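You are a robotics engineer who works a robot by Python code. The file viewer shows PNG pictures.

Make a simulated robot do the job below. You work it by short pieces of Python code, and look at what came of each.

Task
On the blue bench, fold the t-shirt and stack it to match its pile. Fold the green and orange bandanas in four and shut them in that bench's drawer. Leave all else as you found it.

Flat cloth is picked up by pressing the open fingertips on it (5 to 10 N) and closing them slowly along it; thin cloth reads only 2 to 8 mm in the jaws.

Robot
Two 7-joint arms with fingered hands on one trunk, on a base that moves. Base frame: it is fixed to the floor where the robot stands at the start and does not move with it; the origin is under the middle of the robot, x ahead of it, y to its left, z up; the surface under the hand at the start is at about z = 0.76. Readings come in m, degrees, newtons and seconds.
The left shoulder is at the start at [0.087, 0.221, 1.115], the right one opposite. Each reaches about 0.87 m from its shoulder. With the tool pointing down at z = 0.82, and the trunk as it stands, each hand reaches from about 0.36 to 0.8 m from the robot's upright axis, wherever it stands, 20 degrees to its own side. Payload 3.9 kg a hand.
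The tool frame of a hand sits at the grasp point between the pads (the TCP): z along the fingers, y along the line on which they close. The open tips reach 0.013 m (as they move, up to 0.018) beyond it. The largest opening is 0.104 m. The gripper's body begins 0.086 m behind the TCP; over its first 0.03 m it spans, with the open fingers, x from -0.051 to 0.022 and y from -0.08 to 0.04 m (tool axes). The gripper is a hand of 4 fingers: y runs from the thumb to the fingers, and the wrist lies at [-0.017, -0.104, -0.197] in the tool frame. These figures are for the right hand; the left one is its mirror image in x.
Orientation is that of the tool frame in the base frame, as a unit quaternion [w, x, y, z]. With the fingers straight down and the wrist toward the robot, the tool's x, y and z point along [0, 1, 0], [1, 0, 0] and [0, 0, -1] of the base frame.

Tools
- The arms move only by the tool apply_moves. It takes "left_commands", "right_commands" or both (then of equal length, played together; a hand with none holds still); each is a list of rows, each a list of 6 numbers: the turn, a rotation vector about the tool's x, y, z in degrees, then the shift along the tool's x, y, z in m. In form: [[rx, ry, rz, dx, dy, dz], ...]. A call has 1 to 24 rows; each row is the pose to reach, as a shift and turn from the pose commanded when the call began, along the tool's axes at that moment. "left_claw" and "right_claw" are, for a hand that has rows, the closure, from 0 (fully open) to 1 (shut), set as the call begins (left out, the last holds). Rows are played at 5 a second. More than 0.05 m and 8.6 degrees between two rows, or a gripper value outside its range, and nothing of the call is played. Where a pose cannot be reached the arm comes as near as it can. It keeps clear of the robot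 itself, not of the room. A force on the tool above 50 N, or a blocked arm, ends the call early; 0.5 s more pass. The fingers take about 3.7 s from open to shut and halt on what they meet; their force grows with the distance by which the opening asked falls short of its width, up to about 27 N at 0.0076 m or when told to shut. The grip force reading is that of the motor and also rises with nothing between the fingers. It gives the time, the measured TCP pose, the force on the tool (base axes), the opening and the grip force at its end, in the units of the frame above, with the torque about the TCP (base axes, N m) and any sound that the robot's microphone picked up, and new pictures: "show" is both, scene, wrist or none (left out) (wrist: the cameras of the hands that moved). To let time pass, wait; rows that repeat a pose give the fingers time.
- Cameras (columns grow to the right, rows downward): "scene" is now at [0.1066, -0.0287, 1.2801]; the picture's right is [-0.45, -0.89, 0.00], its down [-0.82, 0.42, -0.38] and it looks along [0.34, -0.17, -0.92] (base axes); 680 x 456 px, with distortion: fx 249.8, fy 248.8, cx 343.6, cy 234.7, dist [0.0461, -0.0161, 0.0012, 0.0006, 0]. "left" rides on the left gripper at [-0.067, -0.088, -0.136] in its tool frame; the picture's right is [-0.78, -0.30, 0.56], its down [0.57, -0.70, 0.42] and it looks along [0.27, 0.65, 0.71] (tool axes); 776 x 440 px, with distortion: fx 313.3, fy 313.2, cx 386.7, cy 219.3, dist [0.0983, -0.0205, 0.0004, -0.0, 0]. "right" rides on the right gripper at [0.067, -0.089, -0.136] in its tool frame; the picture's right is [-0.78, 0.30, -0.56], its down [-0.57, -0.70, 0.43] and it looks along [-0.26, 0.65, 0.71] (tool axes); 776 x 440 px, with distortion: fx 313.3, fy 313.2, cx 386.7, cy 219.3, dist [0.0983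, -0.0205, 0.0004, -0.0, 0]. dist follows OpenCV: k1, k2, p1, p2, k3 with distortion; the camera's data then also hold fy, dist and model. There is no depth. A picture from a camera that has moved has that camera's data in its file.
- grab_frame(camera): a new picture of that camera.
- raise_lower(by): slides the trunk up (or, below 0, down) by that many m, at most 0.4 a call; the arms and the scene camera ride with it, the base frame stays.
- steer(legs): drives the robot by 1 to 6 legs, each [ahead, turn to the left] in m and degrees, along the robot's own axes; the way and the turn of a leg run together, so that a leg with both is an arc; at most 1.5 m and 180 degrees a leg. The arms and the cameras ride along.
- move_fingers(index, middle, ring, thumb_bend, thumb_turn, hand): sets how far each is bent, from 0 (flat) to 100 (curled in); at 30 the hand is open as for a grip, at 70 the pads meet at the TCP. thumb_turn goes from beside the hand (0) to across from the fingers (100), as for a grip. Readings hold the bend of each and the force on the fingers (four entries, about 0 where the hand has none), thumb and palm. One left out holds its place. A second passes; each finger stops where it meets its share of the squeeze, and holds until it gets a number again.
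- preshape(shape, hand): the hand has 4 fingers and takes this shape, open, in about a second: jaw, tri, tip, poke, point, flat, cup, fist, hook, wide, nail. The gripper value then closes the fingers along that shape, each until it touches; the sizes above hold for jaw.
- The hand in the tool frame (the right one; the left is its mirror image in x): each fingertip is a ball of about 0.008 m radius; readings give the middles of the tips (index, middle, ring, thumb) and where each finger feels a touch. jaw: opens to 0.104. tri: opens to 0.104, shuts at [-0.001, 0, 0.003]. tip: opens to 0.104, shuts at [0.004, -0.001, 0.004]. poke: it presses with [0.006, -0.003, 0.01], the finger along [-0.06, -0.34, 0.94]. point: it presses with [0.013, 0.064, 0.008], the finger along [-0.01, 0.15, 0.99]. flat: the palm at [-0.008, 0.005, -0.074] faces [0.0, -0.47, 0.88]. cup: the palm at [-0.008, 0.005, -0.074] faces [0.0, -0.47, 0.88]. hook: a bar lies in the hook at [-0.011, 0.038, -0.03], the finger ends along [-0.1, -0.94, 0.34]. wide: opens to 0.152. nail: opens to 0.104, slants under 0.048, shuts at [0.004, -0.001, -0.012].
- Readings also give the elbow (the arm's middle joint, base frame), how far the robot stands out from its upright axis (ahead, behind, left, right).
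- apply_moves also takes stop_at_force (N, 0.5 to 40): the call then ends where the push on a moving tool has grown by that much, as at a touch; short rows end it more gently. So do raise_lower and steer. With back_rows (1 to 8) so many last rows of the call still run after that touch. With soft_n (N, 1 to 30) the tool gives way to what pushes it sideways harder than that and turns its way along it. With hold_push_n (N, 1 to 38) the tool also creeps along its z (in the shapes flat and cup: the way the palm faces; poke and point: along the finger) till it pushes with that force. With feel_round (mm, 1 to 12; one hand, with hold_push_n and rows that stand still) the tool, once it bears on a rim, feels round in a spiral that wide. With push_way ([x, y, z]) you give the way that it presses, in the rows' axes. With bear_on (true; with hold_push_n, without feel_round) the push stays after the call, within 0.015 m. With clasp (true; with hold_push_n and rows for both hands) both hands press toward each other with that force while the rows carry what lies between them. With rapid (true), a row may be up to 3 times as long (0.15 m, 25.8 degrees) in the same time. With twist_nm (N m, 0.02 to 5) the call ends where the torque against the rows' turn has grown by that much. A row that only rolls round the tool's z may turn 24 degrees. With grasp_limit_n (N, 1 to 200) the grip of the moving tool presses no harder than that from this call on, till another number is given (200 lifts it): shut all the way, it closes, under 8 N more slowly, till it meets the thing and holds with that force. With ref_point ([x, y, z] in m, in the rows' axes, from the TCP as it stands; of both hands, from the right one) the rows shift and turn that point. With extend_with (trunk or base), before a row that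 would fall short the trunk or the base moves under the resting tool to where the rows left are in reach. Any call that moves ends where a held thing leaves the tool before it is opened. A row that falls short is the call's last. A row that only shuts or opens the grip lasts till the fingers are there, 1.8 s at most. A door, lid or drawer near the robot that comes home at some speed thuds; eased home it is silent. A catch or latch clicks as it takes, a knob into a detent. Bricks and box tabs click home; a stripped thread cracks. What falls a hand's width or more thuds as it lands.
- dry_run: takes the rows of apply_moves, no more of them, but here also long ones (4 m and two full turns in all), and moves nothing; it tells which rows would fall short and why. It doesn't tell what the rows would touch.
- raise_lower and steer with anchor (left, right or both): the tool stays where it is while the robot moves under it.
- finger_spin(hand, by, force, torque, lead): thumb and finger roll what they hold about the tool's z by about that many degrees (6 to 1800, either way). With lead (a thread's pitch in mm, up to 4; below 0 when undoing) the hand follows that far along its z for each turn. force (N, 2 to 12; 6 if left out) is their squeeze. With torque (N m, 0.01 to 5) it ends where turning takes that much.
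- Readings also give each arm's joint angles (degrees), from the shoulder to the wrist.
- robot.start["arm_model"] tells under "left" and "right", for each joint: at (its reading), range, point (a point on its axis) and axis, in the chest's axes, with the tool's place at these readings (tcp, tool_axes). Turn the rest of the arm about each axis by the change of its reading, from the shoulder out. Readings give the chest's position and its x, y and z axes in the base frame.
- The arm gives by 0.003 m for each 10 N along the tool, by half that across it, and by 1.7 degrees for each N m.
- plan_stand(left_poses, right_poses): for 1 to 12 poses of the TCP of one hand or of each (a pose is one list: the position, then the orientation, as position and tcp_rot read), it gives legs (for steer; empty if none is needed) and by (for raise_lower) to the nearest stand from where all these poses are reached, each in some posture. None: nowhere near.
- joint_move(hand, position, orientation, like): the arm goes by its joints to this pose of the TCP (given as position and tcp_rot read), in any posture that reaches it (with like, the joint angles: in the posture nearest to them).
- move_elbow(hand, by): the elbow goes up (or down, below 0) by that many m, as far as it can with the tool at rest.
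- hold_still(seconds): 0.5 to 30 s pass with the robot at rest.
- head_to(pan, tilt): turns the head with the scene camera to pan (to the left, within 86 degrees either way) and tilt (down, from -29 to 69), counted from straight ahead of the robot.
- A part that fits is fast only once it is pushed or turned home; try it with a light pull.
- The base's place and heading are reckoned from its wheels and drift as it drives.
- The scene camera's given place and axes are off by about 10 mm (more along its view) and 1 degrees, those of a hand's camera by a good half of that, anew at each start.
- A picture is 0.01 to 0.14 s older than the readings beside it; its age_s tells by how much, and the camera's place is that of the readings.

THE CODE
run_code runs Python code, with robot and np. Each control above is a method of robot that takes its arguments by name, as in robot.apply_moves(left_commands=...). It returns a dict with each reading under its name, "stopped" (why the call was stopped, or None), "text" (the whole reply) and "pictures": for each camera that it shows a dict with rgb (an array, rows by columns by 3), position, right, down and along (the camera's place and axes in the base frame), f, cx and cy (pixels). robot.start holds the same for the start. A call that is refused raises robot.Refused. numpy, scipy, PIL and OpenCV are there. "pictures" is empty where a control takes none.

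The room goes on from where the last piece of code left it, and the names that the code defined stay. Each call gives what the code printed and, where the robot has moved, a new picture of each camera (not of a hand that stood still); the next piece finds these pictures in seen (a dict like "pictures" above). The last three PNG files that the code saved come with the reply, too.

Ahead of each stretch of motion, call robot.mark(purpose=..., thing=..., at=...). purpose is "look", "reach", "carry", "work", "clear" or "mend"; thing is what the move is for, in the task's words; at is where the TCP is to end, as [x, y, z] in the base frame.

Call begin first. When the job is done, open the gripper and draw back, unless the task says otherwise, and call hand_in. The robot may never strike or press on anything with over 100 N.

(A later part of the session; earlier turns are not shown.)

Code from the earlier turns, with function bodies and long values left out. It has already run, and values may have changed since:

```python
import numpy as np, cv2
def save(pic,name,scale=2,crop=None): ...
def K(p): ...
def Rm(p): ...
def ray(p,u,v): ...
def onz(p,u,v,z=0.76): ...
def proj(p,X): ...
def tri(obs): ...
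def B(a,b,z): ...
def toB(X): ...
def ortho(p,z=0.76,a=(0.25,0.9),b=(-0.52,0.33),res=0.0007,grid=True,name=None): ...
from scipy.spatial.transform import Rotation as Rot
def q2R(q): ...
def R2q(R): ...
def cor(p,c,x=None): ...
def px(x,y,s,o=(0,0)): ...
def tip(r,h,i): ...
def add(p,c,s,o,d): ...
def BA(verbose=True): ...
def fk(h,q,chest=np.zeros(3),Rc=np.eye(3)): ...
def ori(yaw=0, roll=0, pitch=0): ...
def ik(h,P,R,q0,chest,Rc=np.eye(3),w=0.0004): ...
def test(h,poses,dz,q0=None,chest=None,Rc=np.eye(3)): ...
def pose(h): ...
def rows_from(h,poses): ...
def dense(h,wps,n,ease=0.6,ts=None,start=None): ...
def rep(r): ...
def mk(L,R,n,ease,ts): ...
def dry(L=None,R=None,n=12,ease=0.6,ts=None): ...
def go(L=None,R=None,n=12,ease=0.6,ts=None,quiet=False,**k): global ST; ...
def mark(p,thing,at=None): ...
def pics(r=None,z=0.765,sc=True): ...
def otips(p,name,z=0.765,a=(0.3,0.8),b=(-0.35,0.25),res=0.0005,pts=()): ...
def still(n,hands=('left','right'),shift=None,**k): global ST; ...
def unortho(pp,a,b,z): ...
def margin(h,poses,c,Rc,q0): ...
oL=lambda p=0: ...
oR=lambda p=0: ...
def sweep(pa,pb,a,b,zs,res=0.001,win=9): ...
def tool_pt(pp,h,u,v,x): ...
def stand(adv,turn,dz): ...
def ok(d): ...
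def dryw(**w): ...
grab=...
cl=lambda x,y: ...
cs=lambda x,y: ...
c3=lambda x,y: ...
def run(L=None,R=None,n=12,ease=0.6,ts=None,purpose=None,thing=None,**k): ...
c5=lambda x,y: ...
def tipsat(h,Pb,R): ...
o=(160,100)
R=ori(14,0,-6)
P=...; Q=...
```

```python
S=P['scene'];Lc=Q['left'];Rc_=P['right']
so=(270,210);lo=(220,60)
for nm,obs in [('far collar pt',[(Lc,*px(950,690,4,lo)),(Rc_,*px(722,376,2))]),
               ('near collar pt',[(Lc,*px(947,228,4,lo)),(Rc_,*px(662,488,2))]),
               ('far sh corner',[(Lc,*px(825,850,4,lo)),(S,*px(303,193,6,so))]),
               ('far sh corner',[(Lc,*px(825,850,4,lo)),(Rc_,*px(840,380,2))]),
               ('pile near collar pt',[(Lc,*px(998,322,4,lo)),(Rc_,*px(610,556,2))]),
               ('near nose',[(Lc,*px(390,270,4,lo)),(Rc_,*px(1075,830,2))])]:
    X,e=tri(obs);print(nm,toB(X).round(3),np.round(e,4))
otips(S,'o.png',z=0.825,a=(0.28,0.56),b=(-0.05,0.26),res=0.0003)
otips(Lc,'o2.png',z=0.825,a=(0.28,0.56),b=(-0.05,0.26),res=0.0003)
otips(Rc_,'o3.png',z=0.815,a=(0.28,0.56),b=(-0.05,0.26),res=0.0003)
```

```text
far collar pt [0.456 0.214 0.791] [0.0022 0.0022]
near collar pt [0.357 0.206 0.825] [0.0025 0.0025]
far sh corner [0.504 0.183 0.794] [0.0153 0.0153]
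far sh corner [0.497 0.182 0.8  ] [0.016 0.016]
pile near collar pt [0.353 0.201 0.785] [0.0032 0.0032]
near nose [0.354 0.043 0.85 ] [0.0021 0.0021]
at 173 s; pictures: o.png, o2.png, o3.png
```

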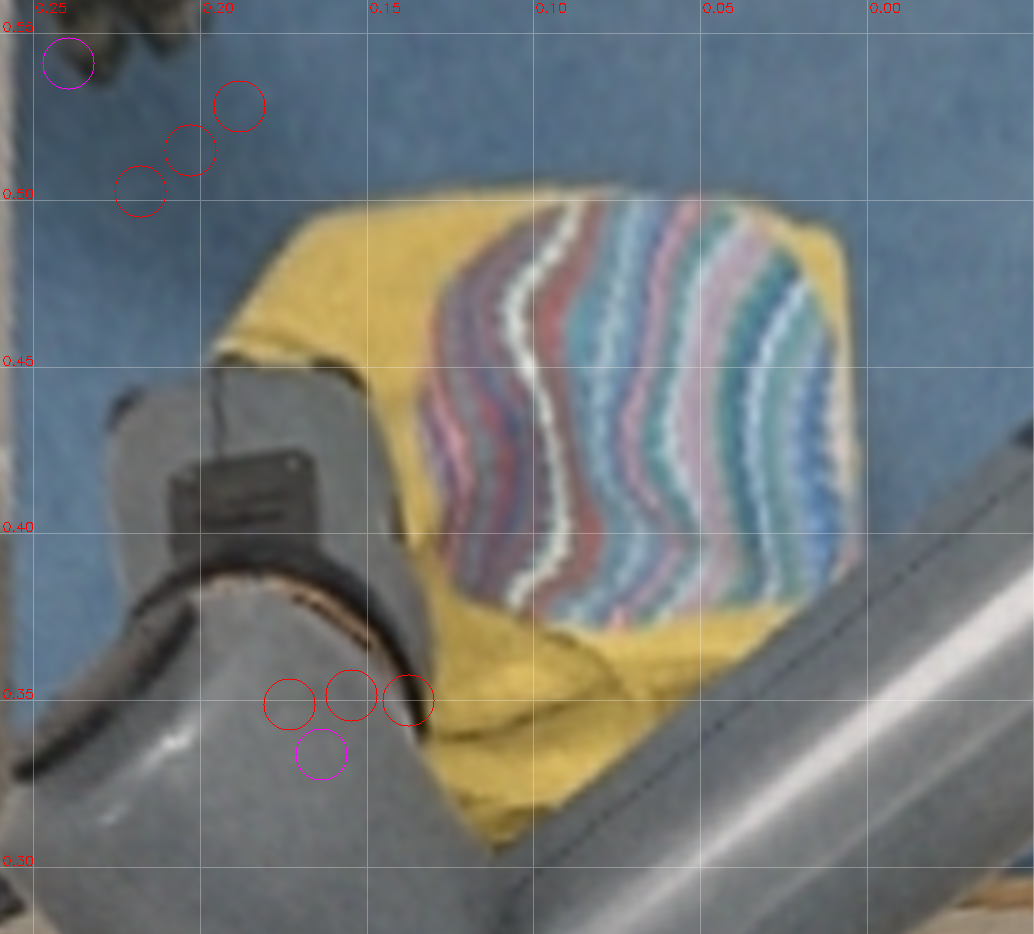

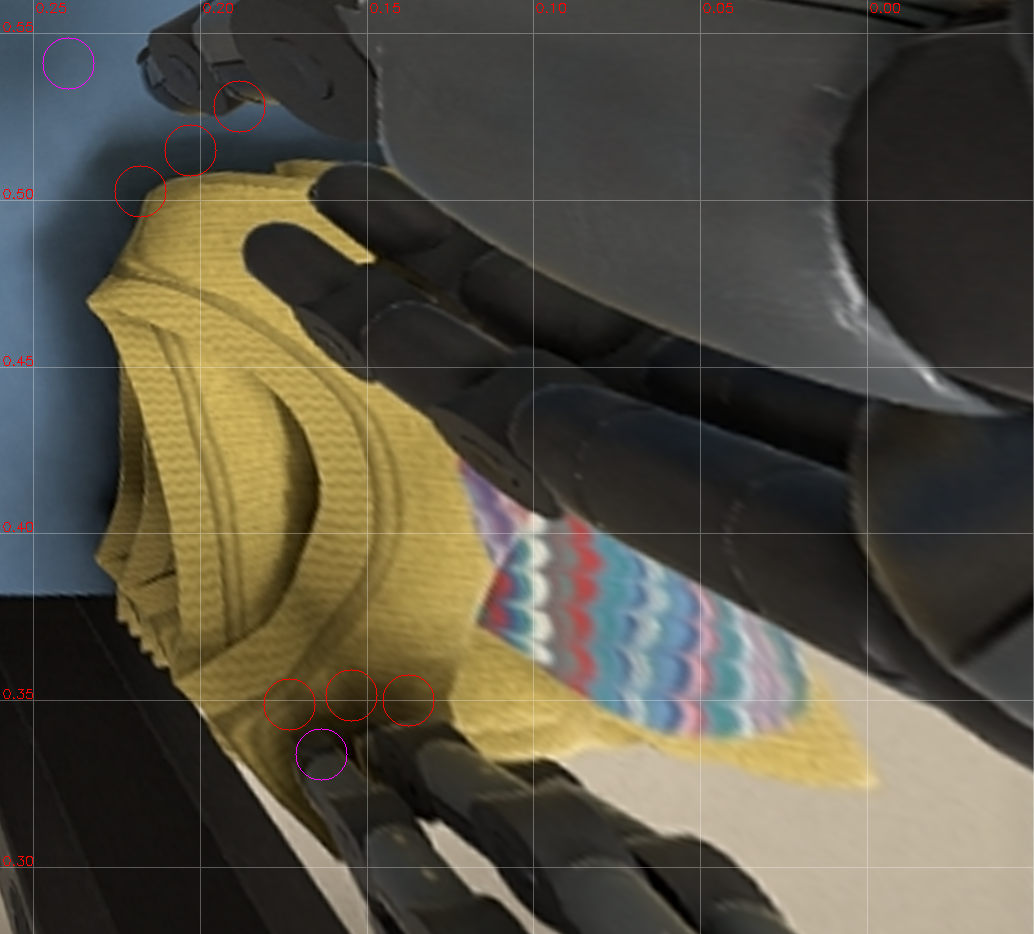

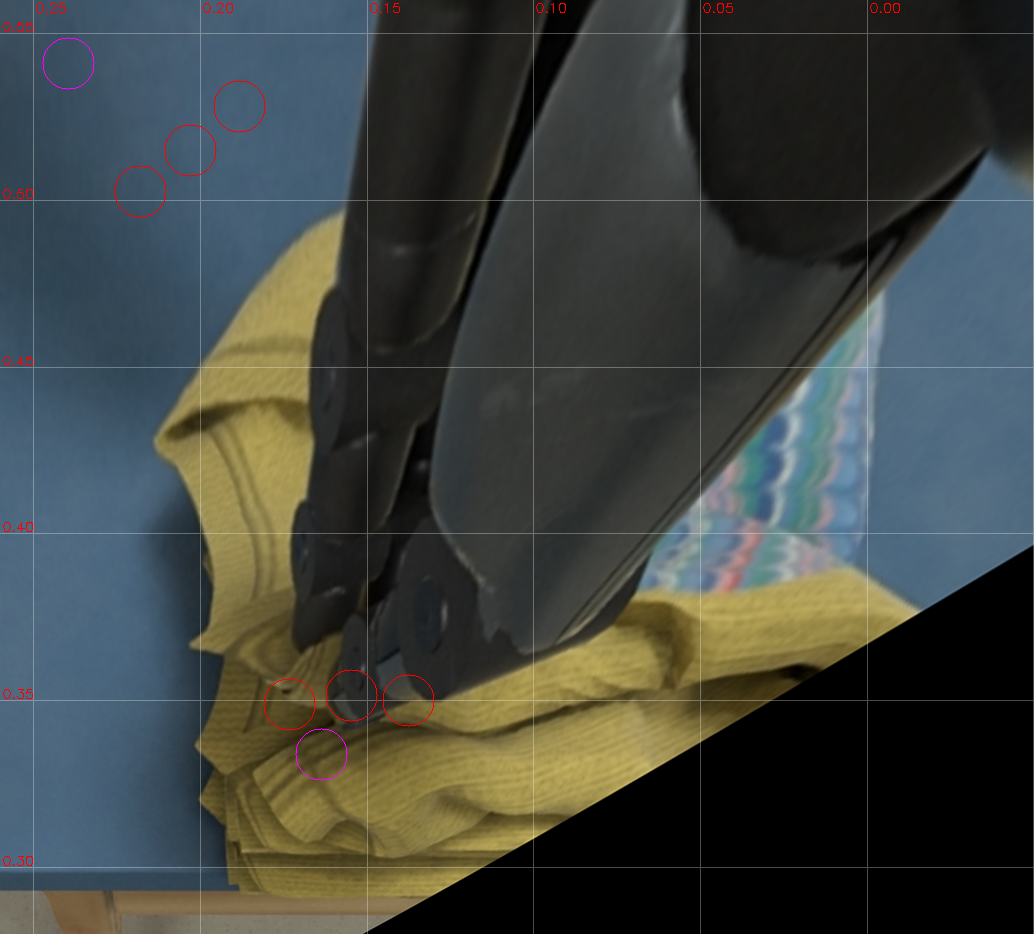

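```python
R=ori(10,0,-4)
if run(R=[(B(0.336,0.161,0.831),R)],n=4,purpose='mend',thing='t-shirt'):
    still(4,hands=('right',),shift={'right':B(-0.011,-0.002,0.001)},_m=4,right_claw=0.74)
    if run(R=[(B(0.305,0.158,0.833),ori(12,0,-2)),(B(0.29,0.15,0.845),ori(16,0,0)),(B(0.30,0.08,0.895),ori(35,0,0)),(B(0.33,-0.02,0.92),ori(55,0,0))],n=14,purpose='clear',thing='t-shirt',show='both'):
        P=pics();save(P['right'],'r.png',2);save(P['scene'],'s.png',6,crop=(270,210,410,330))
        Q=grab('left');save(Q['left'],'l.png',4,crop=(220,60,560,350))
```

```text
stopped: None t 174.3
  left P [0.5246 0.2252 0.885 ] z [ 0.01 -0.   -1.  ] y [-0.77 -0.64 -0.  ] F [0.  0.  0.1] gap 0.0277 grip 0.0 ff [0.0, 0.0, 0.1, 0.0, 0.1, 0.0] 
      q [66.0, 37.2, -57.2, 65.9, 108.2, -102.2, -106.3] elb [0.28 0.38 1.12]
  right P [0.336  0.1616 0.8311] z [ 0.07  0.01 -1.  ] y [0.98 0.17 0.08] F [0.4 0.5 0.4] gap 0.0 grip 27.1 ff [0.0, 0.1, 0.0, 0.0, 0.0, 0.1] 
      q [64.4, 22.9, -99.3, 121.1, 17.6, -97.3, 116.9] elb [ 0.36 -0.19  1.07]
  extra {"right joints allow a turn about the tool's z of": [50.0, -160.0]}
  base [-0.0203, 0.0186, -3.7] chest [-0.021, 0.0187, 1.1835]
stopped: None t 175.6
  left P [0.5245 0.2253 0.885 ] z [ 0.01 -0.   -1.  ] y [-0.77 -0.64 -0.  ] F [-0.1 -0.   0. ] gap 0.0277 grip 0.1 ff [0.1, 0.1, 0.1, 0.1, 0.0, 0.0] 
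      q [66.0, 37.2, -57.2, 65.9, 108.2, -102.2, -106.3] elb [0.28 0.38 1.12]
  right P [0.325  0.1599 0.8319] z [ 0.07  0.01 -1.  ] y [0.98 0.17 0.08] F [0.2 0.6 0.5] gap 0.0294 grip 0.1 ff [0.0, 0.1, 0.0, 0.0, 0.1, 0.1] 
      q [63.8, 22.3, -99.8, 122.2, 17.0, -99.0, 117.6] elb [ 0.35 -0.19  1.07]
  extra {"right joints allow a turn about the tool's z of": [50.0, -160.0]}
  base [-0.0203, 0.0186, -3.7] chest [-0.0211, 0.0188, 1.1835]
NOT RUN: right hand would fall short: row 9, 10, 11, 12, 13, 14 (row 9: the arm would meet the robot's body; short by 0.017 m and 3.0 degrees; another posture of the arm reaches the last pose; with extend_with the robot looks for a place from which the rows are in reach)
right fingertips at the last pose, as now bent (base frame): [[0.329, -0.066, 0.917], [0.343, -0.081, 0.916], [0.356, -0.095, 0.919], [0.302, -0.104, 0.917]]
at 176 s; pictures: scene, right
```

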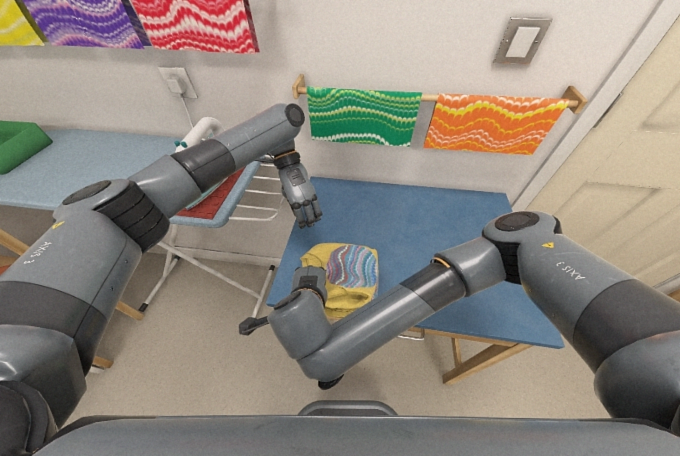

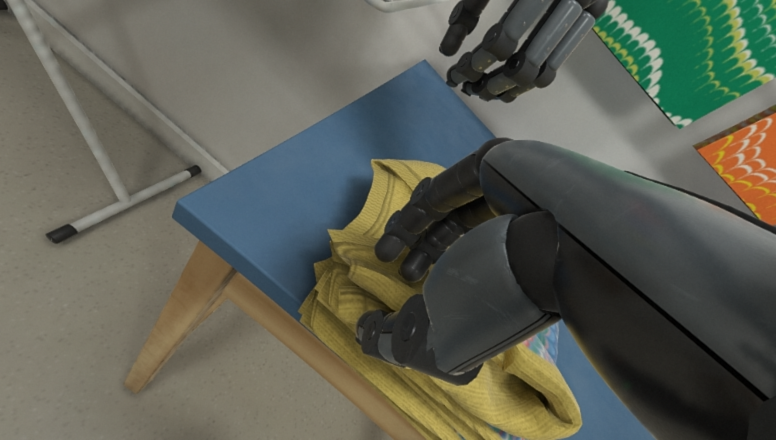

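```python
if run(R=[(B(0.326,0.158,0.865),ori(14,0,-2)),(B(0.35,0.09,0.905),ori(38,0,0)),(B(0.385,-0.04,0.915),ori(70,0,0))],n=14,purpose='clear',thing='t-shirt',show='both'):
    P=pics();save(P['right'],'r.png',2);save(P['scene'],'s.png',6,crop=(270,210,410,330))
    Q=grab('left');save(Q['left'],'l.png',4,crop=(220,60,560,350))
```

```text
stopped: None t 179.2
  left P [0.5251 0.2254 0.885 ] z [ 0.01 -0.   -1.  ] y [-0.77 -0.64 -0.  ] F [ 0.2  0.1 -0.1] gap 0.0277 grip 0.1 ff [0.1, 0.0, 0.0, 0.0, 0.0, 0.0] 
      q [66.1, 37.1, -57.2, 65.7, 108.2, -102.3, -106.5] elb [0.28 0.38 1.12]
  right P [ 0.3856 -0.0407  0.9154] z [ 0.    0.01 -1.  ] y [0.34 0.94 0.01] F [0.3 0.7 0.5] gap 0.0274 grip 0.1 ff [0.1, 0.0, 0.0, 0.0, 0.1, 0.1] 
      q [0.4, 27.0, -16.5, 143.2, 46.5, -94.1, -15.1] elb [ 0.12 -0.32  0.92]
  extra {"right joints allow a turn about the tool's z of": [50.0, -210.0]}
  base [-0.0203, 0.0186, -3.7] chest [-0.0211, 0.0184, 1.1833]
at 179 s; pictures: scene, right, r.png, s.png, l.png
```

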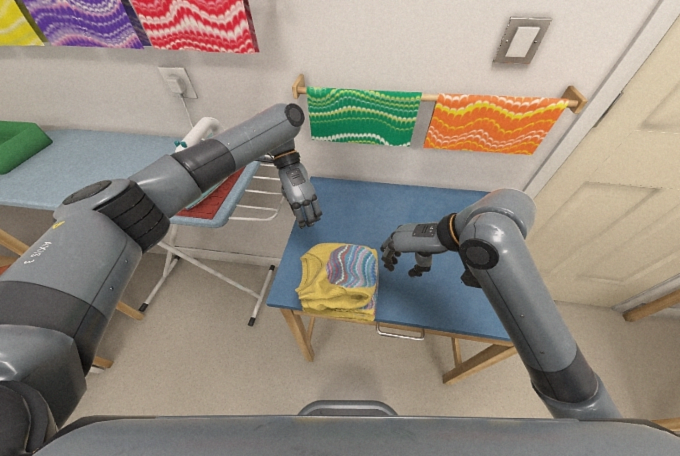

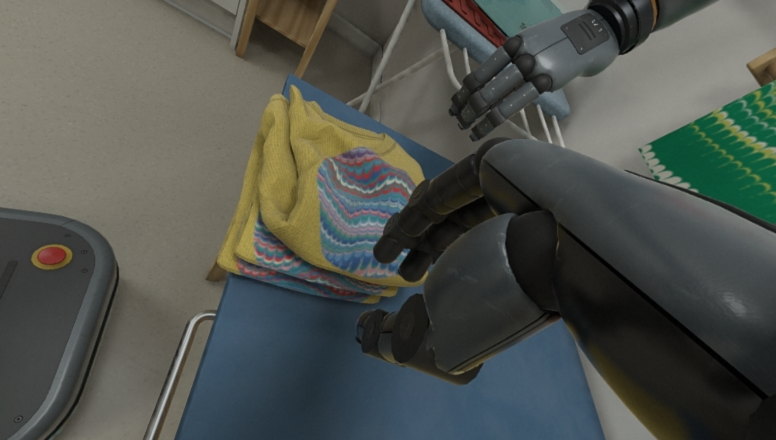

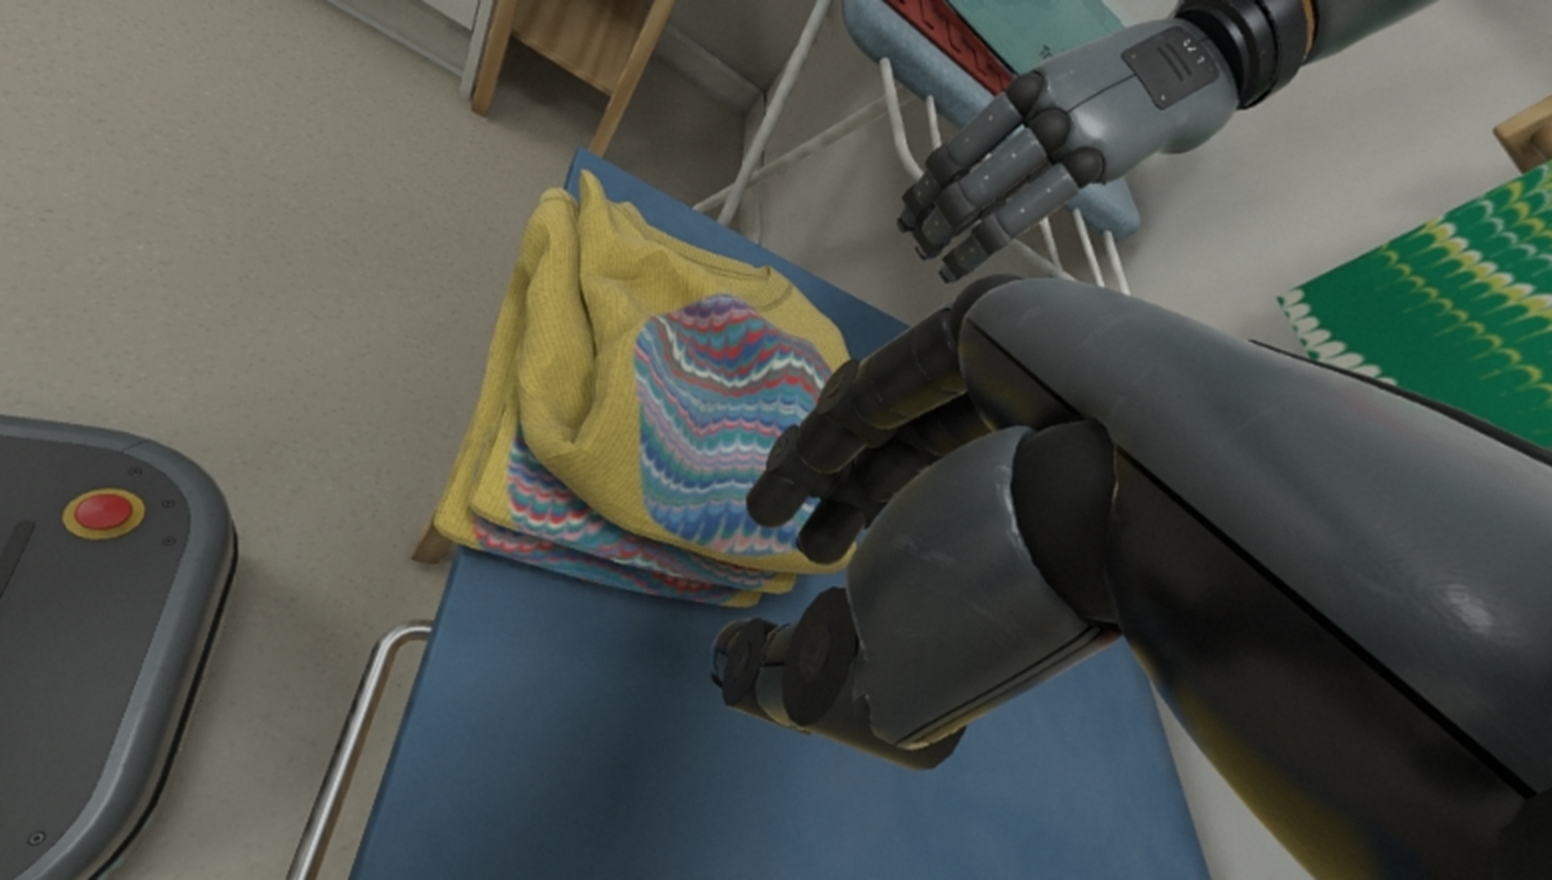

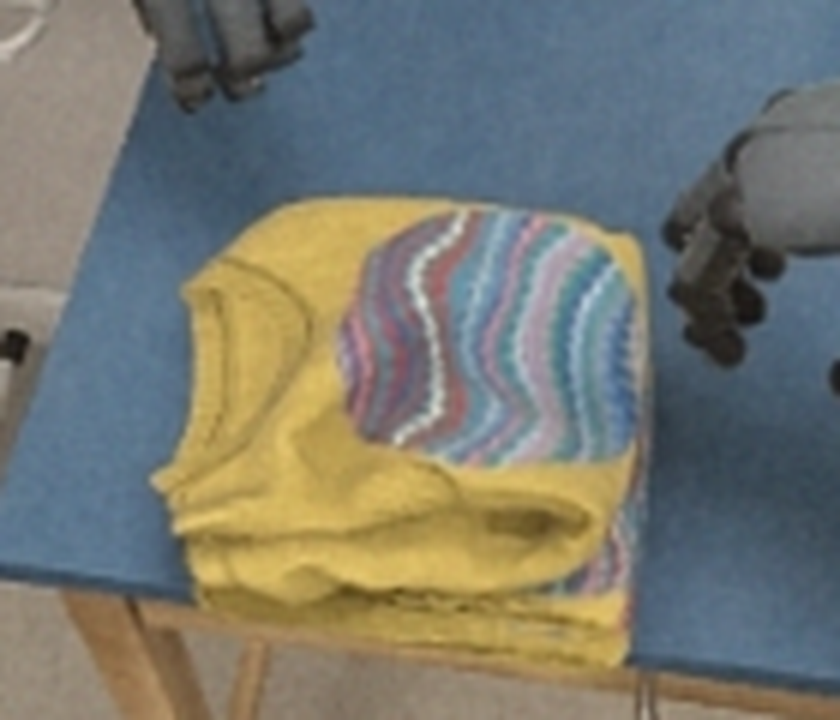

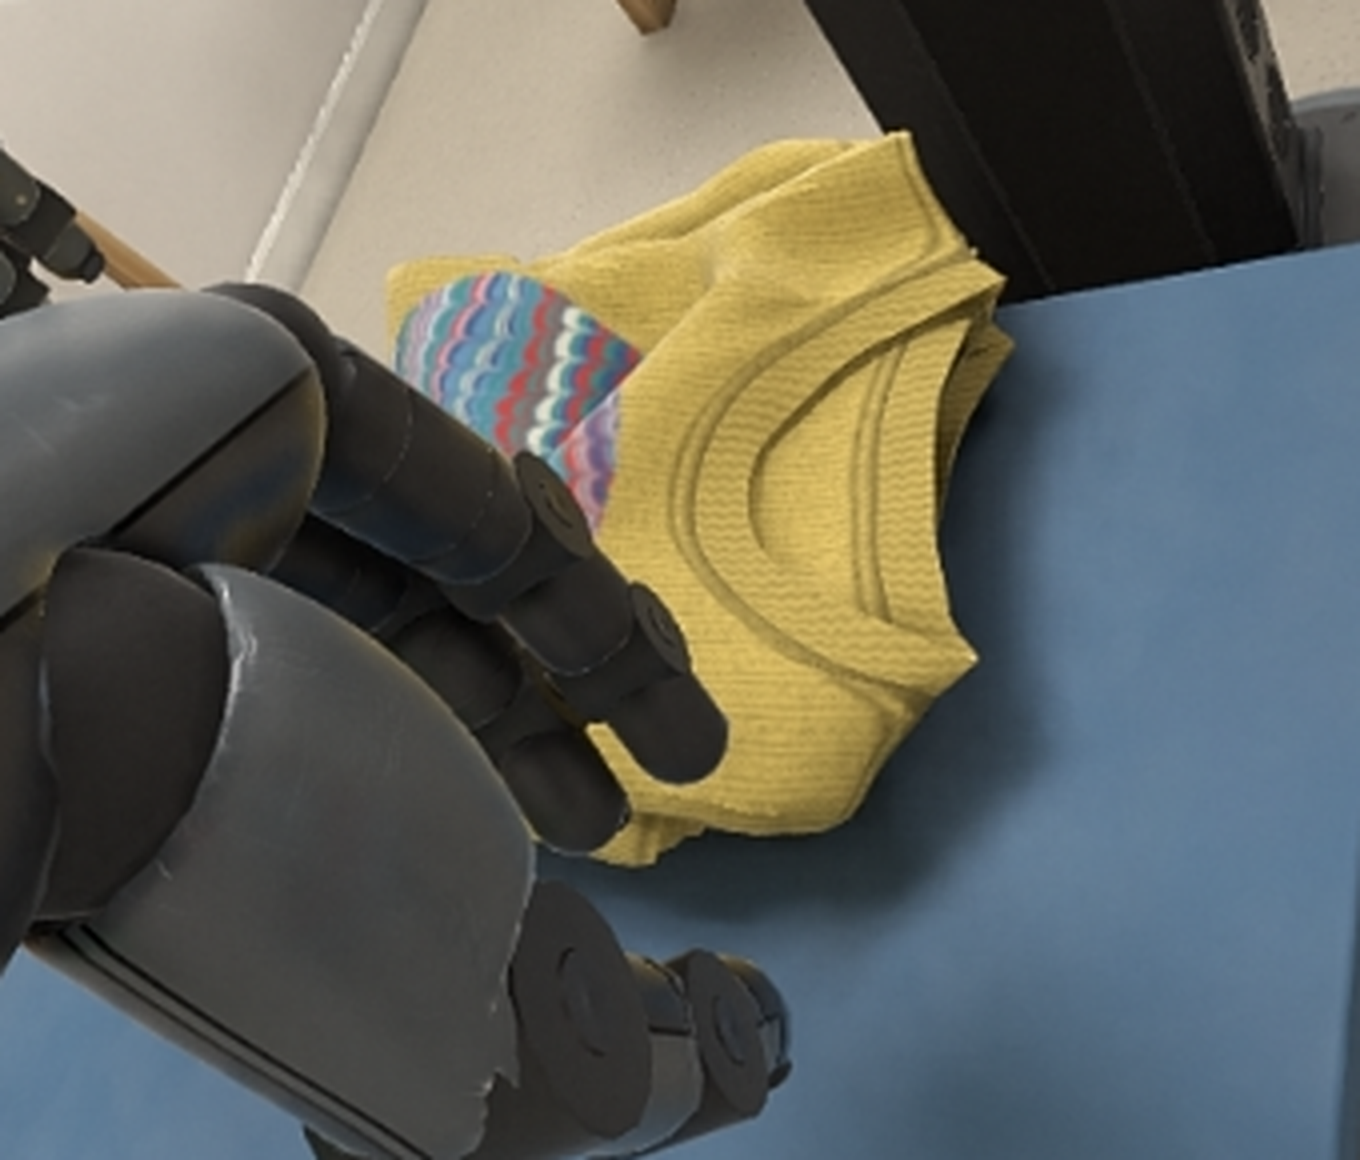

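```python
def hmap(p1,p2,a,b,zs,res=0.001,w=21):
    best=None
    sc=[]
    for z in zs:
        A=ortho(p1,z,a,b,res,grid=False).astype(np.float32);C=ortho(p2,z,a,b,res,grid=False).astype(np.float32)
        A=cv2.GaussianBlur(A,(0,0),1.2);C=cv2.GaussianBlur(C,(0,0),1.2)
        f=lambda x:cv2.blur(x,(w,w))
        ma,mc=f(A),f(C)
        cov=(f(A*C)-ma*mc).sum(2);va=(f(A*A)-ma*ma).sum(2);vc=(f(C*C)-mc*mc).sum(2)
        sc.append(cov/np.sqrt(np.maximum(va*vc,1)+2000))
    sc=np.array(sc);return np.array(zs)[sc.argmax(0)],sc.max(0)
a=(0.30,0.52);b=(-0.02,0.23)
H,C=hmap(P['scene'],P['right'],a,b,np.arange(0.79,0.87,0.002))
print('      ',' '.join('%5.2f'%x for x in np.arange(0.2,-0.01,-0.02)))
for aa in np.arange(0.5,0.31,-0.02):
    print('%.2f  '%aa,' '.join(('%5.0f'%(1000*H[int((a[1]-aa)/.001),int((b[1]-bb)/.001)]) if C[int((a[1]-aa)/.001),int((b[1]-bb)/.001)]>0.7 else '    .') for bb in np.arange(0.2,-0.01,-0.02)))
save(P['right'],'r.png',5,crop=(200,70,460,320))
otips(P['scene'],'o.png',z=0.83,a=(0.28,0.56),b=(-0.05,0.26),res=0.0003)
otips(P['right'],'o2.png',z=0.83,a=(0.28,0.56),b=(-0.05,0.26),res=0.0003)
```

```text
0.20  0.18  0.16  0.14  0.12  0.10  0.08  0.06  0.04  0.02  0.00
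0.50       .   816   820     .     .     .     .     .     .     .     .
0.48     810   812   822   836     .     .     .     .     .     .     .
0.46     810     .     .   834   840     .     .     .     .     .     .
0.44     806     .   826   832   842   844     .     .     .     .   818
0.42     806   810     .     .   844     .   826   824     .     .   822
0.40     806   808     .     .   842   824   828     .   824   822   824
0.38     804     .     .   834   826     .     .     .   802   814   826
0.36     806     .     .   834     .   796   844   846   846   858   800
0.34       .     .     .     .   802   798   816   820   820     .   800
0.32       .     .   790   832   848   822   824   820   836   810     .
at 179 s; pictures: r.png, o.png, o2.png
```

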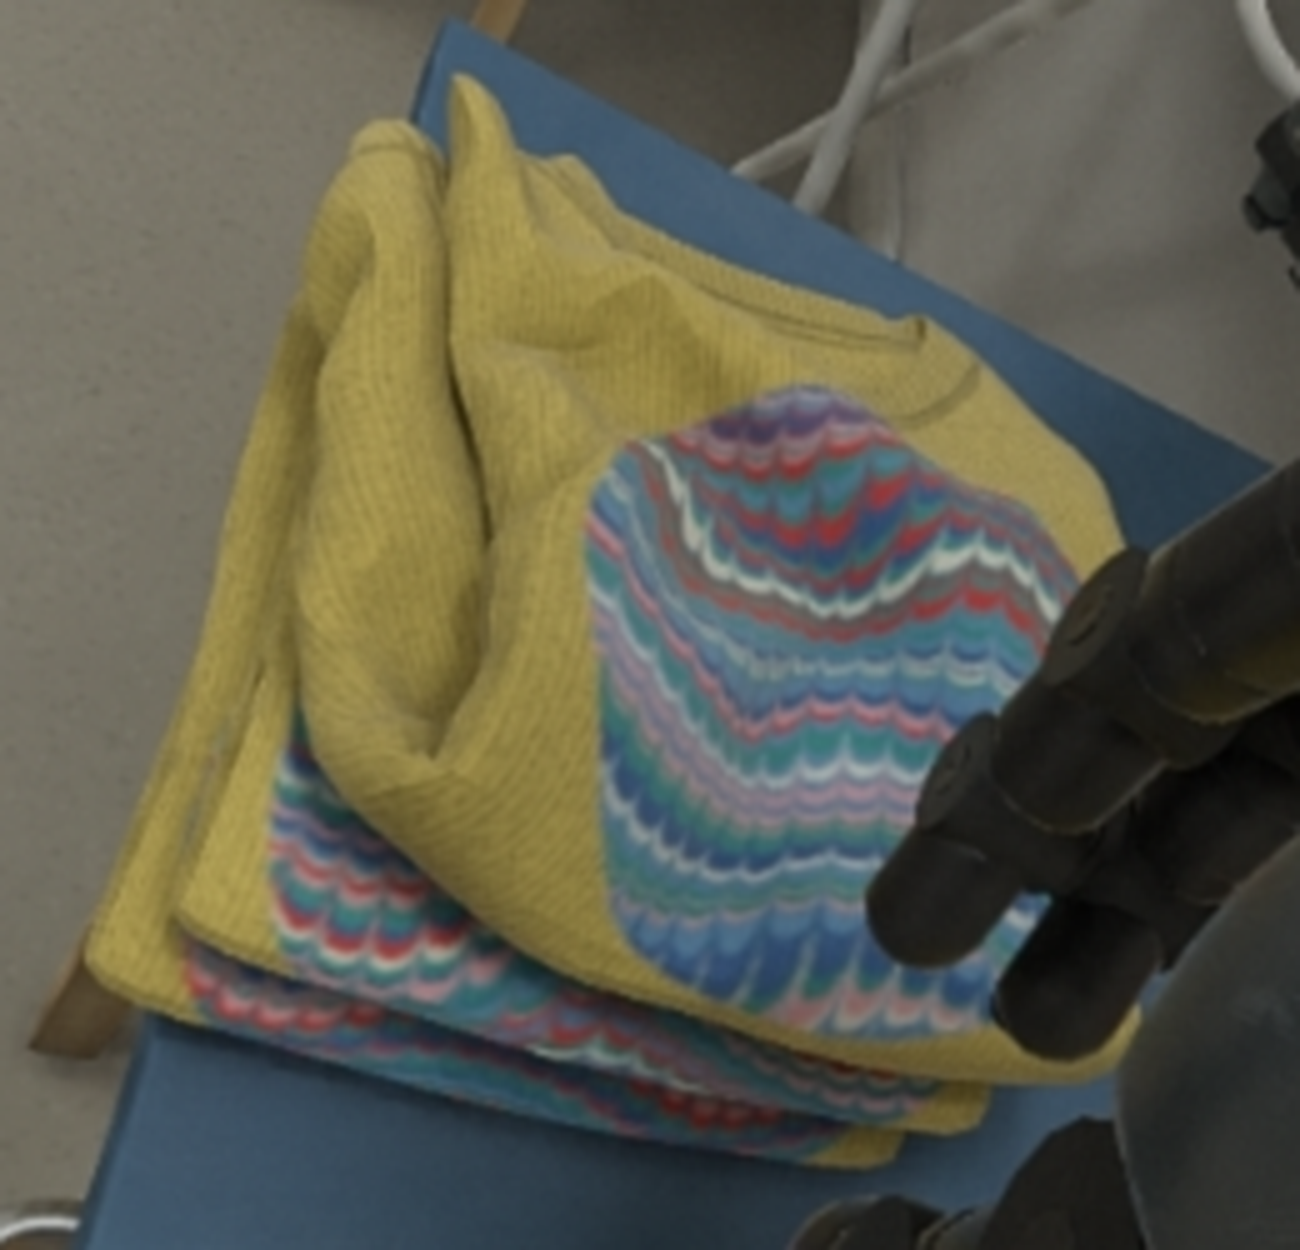

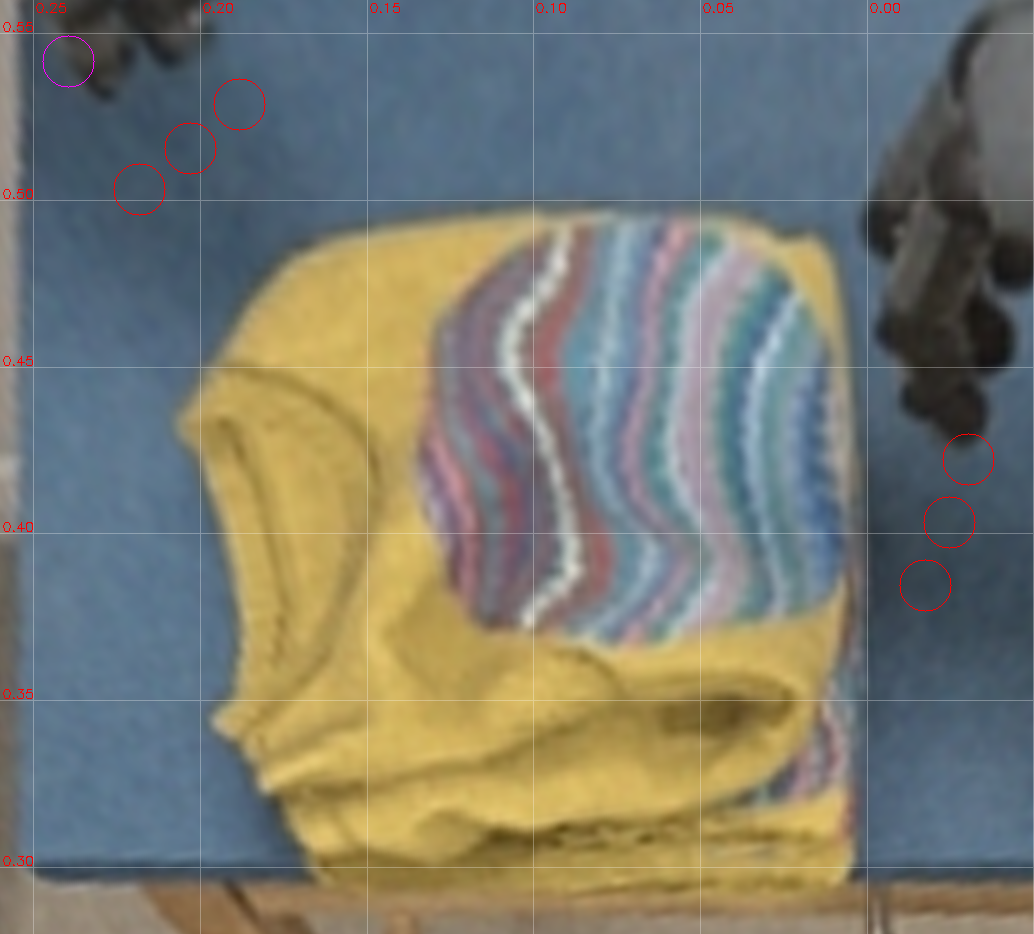

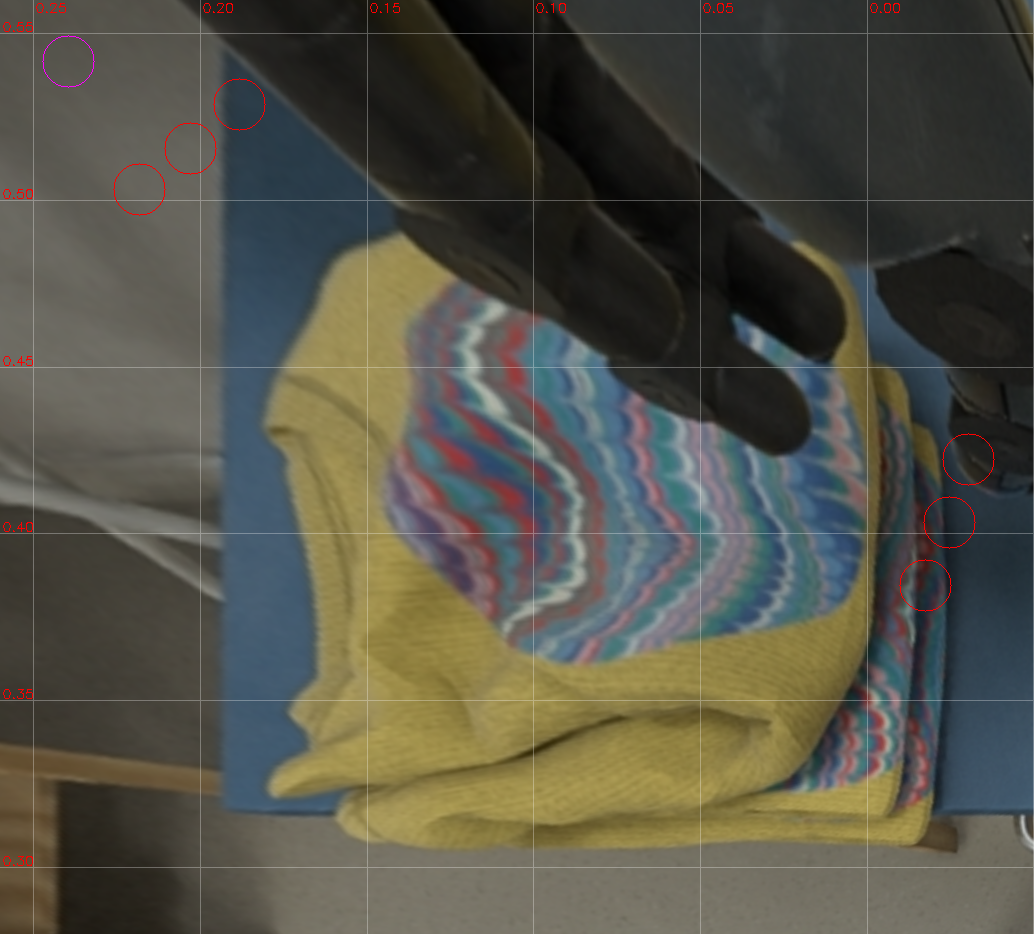

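```python
def flatpose(h,Pb,yaw,extra=0):
    R=ori(yaw)@Rot.from_euler('x',-(28.1+extra),degrees=True).as_matrix()
    ct=np.array([-0.01 if h=='right' else 0.01,0.03,-0.0607])
    return B(*Pb)-R@ct,R
Pf,Rf=flatpose('right',(0.405,0.085,0.87),55)
print('normal',toB(Rf@np.array([0,-.47,.88])).round(2),'tcp',toB(Pf).round(3))
W=[flatpose('right',(0.40,0.06,0.895),58),flatpose('right',(0.408,0.088,0.845),55)]
d=dry(R=W+[flatpose('right',(0.408,0.088,0.815),55),flatpose('right',(0.396,0.074,0.815),55)],n=16)
if ok(d):
    mark('work','t-shirt',W[-1][0])
    ST=robot.preshape(shape='flat',hand='right');rep(ST)
    T=np.array(ST['right_fingertips']);print(T,T@np.array([0,-.47,.88]))
```

```text
normal [-0. -0. -1.] tcp [0.398 0.092 0.802]
every row is in reach
right fingertips at the last pose, as now bent (base frame): [[0.405, 0.02, 0.752], [0.419, 0.005, 0.752], [0.432, -0.01, 0.756], [0.383, -0.014, 0.733]]
stopped: None t 180.1
  left P [0.5251 0.2256 0.885 ] z [ 0.01 -0.   -1.  ] y [-0.77 -0.64 -0.  ] F [-0.   0.1 -0.1] gap 0.0277 grip 0.0 ff [0.0, 0.1, 0.0, 0.0, 0.1, 0.1] 
      q [66.1, 37.1, -57.2, 65.7, 108.2, -102.3, -106.5] elb [0.28 0.38 1.12]
  right P [ 0.3854 -0.0398  0.9156] z [ 0.  0. -1.] y [0.34 0.94 0.  ] F [0.2 0.8 0.4] gap 0.096 grip 0.0 ff [0.0, 0.0, 0.1, 0.1, 0.1, 0.0] 
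      q [0.4, 27.0, -16.6, 143.2, 46.4, -94.2, -14.9] elb [ 0.12 -0.32  0.92]
  base [-0.0203, 0.0186, -3.7] chest [-0.0211, 0.0186, 1.1833]
[[ 0.0159  0.0912 -0.0191]
 [-0.0113  0.0992 -0.0135]
 [-0.0378  0.0912 -0.0178]
 [ 0.0467  0.052  -0.0443]] [-0.0597 -0.0585 -0.0585 -0.0634]
at 180 s; pictures: scene, right
```

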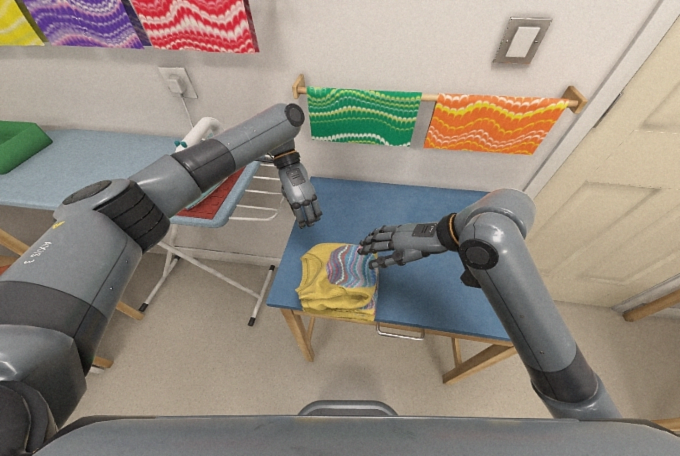

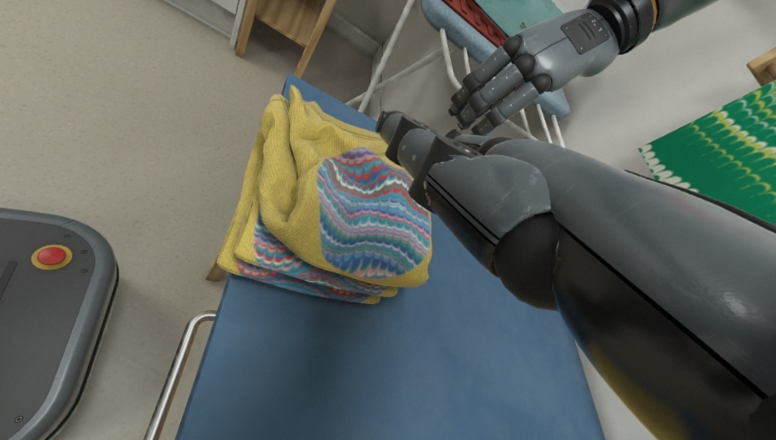

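```python
W=[flatpose('right',(0.402,0.06,0.905),58,3),flatpose('right',(0.408,0.085,0.868),55,5),flatpose('right',(0.408,0.086,0.836),55,5)]
if run(R=W,n=14,purpose='work',thing='t-shirt'):
    still(7,hands=('right',),hold_push_n=9,show='both')
    Pp,Rp=pose('right');print('palm',toB(Pp+Rp@np.array([-0.01,0.03,-0.0607])).round(3))
    P=pics();save(P['right'],'r.png',2);save(P['scene'],'s.png',6,crop=(270,210,410,330))
    Q=grab('left');save(Q['left'],'l.png',4,crop=(220,60,560,350))
```

```text
stopped: None t 183.3
  left P [0.5251 0.2256 0.8851] z [ 0.01 -0.   -1.  ] y [-0.77 -0.64 -0.  ] F [-0.2  0.1 -0.1] gap 0.0277 grip 0.0 ff [0.0, 0.1, 0.0, 0.1, 0.0, 0.1] 
      q [66.1, 37.1, -57.2, 65.7, 108.2, -102.3, -106.5] elb [0.28 0.38 1.12]
  right P [0.4042 0.0971 0.7678] z [ 0.31  0.44 -0.84] y [0.48 0.69 0.54] F [0.6 0.4 1.3] gap 0.0 grip 0.0 ff [0.0, 0.0, 0.1, 0.0, 0.0, 0.0] 
      q [-17.8, 14.0, -35.9, 117.4, 29.7, -29.0, -30.1] elb [ 0.01 -0.26  0.91]
  extra {"right joints allow a turn about the tool's z of": [10.0, -310.0]}
  base [-0.0203, 0.0186, -3.7] chest [-0.0212, 0.0187, 1.1833]
stopped: None t 185.1
  left P [0.5244 0.2254 0.8854] z [ 0.01 -0.   -1.  ] y [-0.77 -0.64 -0.  ] F [-0.1  0.2  0.1] gap 0.0277 grip 0.1 ff [0.1, 0.0, 0.0, 0.0, 0.1, 0.1] 
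      q [66.1, 37.1, -57.2, 65.6, 108.2, -102.3, -106.5] elb [0.28 0.38 1.12]
  right P [0.4037 0.0975 0.7589] z [ 0.3   0.44 -0.85] y [0.48 0.69 0.53] F [ 0.6 -0.2  7.1] gap 0.0 grip 0.0 ff [0.0, 0.0, 0.0, 0.1, 0.1, 0.0] 
      q [-17.4, 14.2, -36.1, 115.9, 30.3, -28.1, -30.4] elb [ 0.02 -0.26  0.91]
  extra {'left_mean force': [0.04, 0.06, -0.01], 'right_mean force': [1.22, 0.3, 3.92], "right joints allow a turn about the tool's z of": [20.0, -310.0]}
  base [-0.0203, 0.0186, -3.7] chest [-0.0221, 0.0185, 1.1837]
palm [0.408 0.086 0.826]
at 185 s; pictures: scene, right, r.png, s.png, l.png
```

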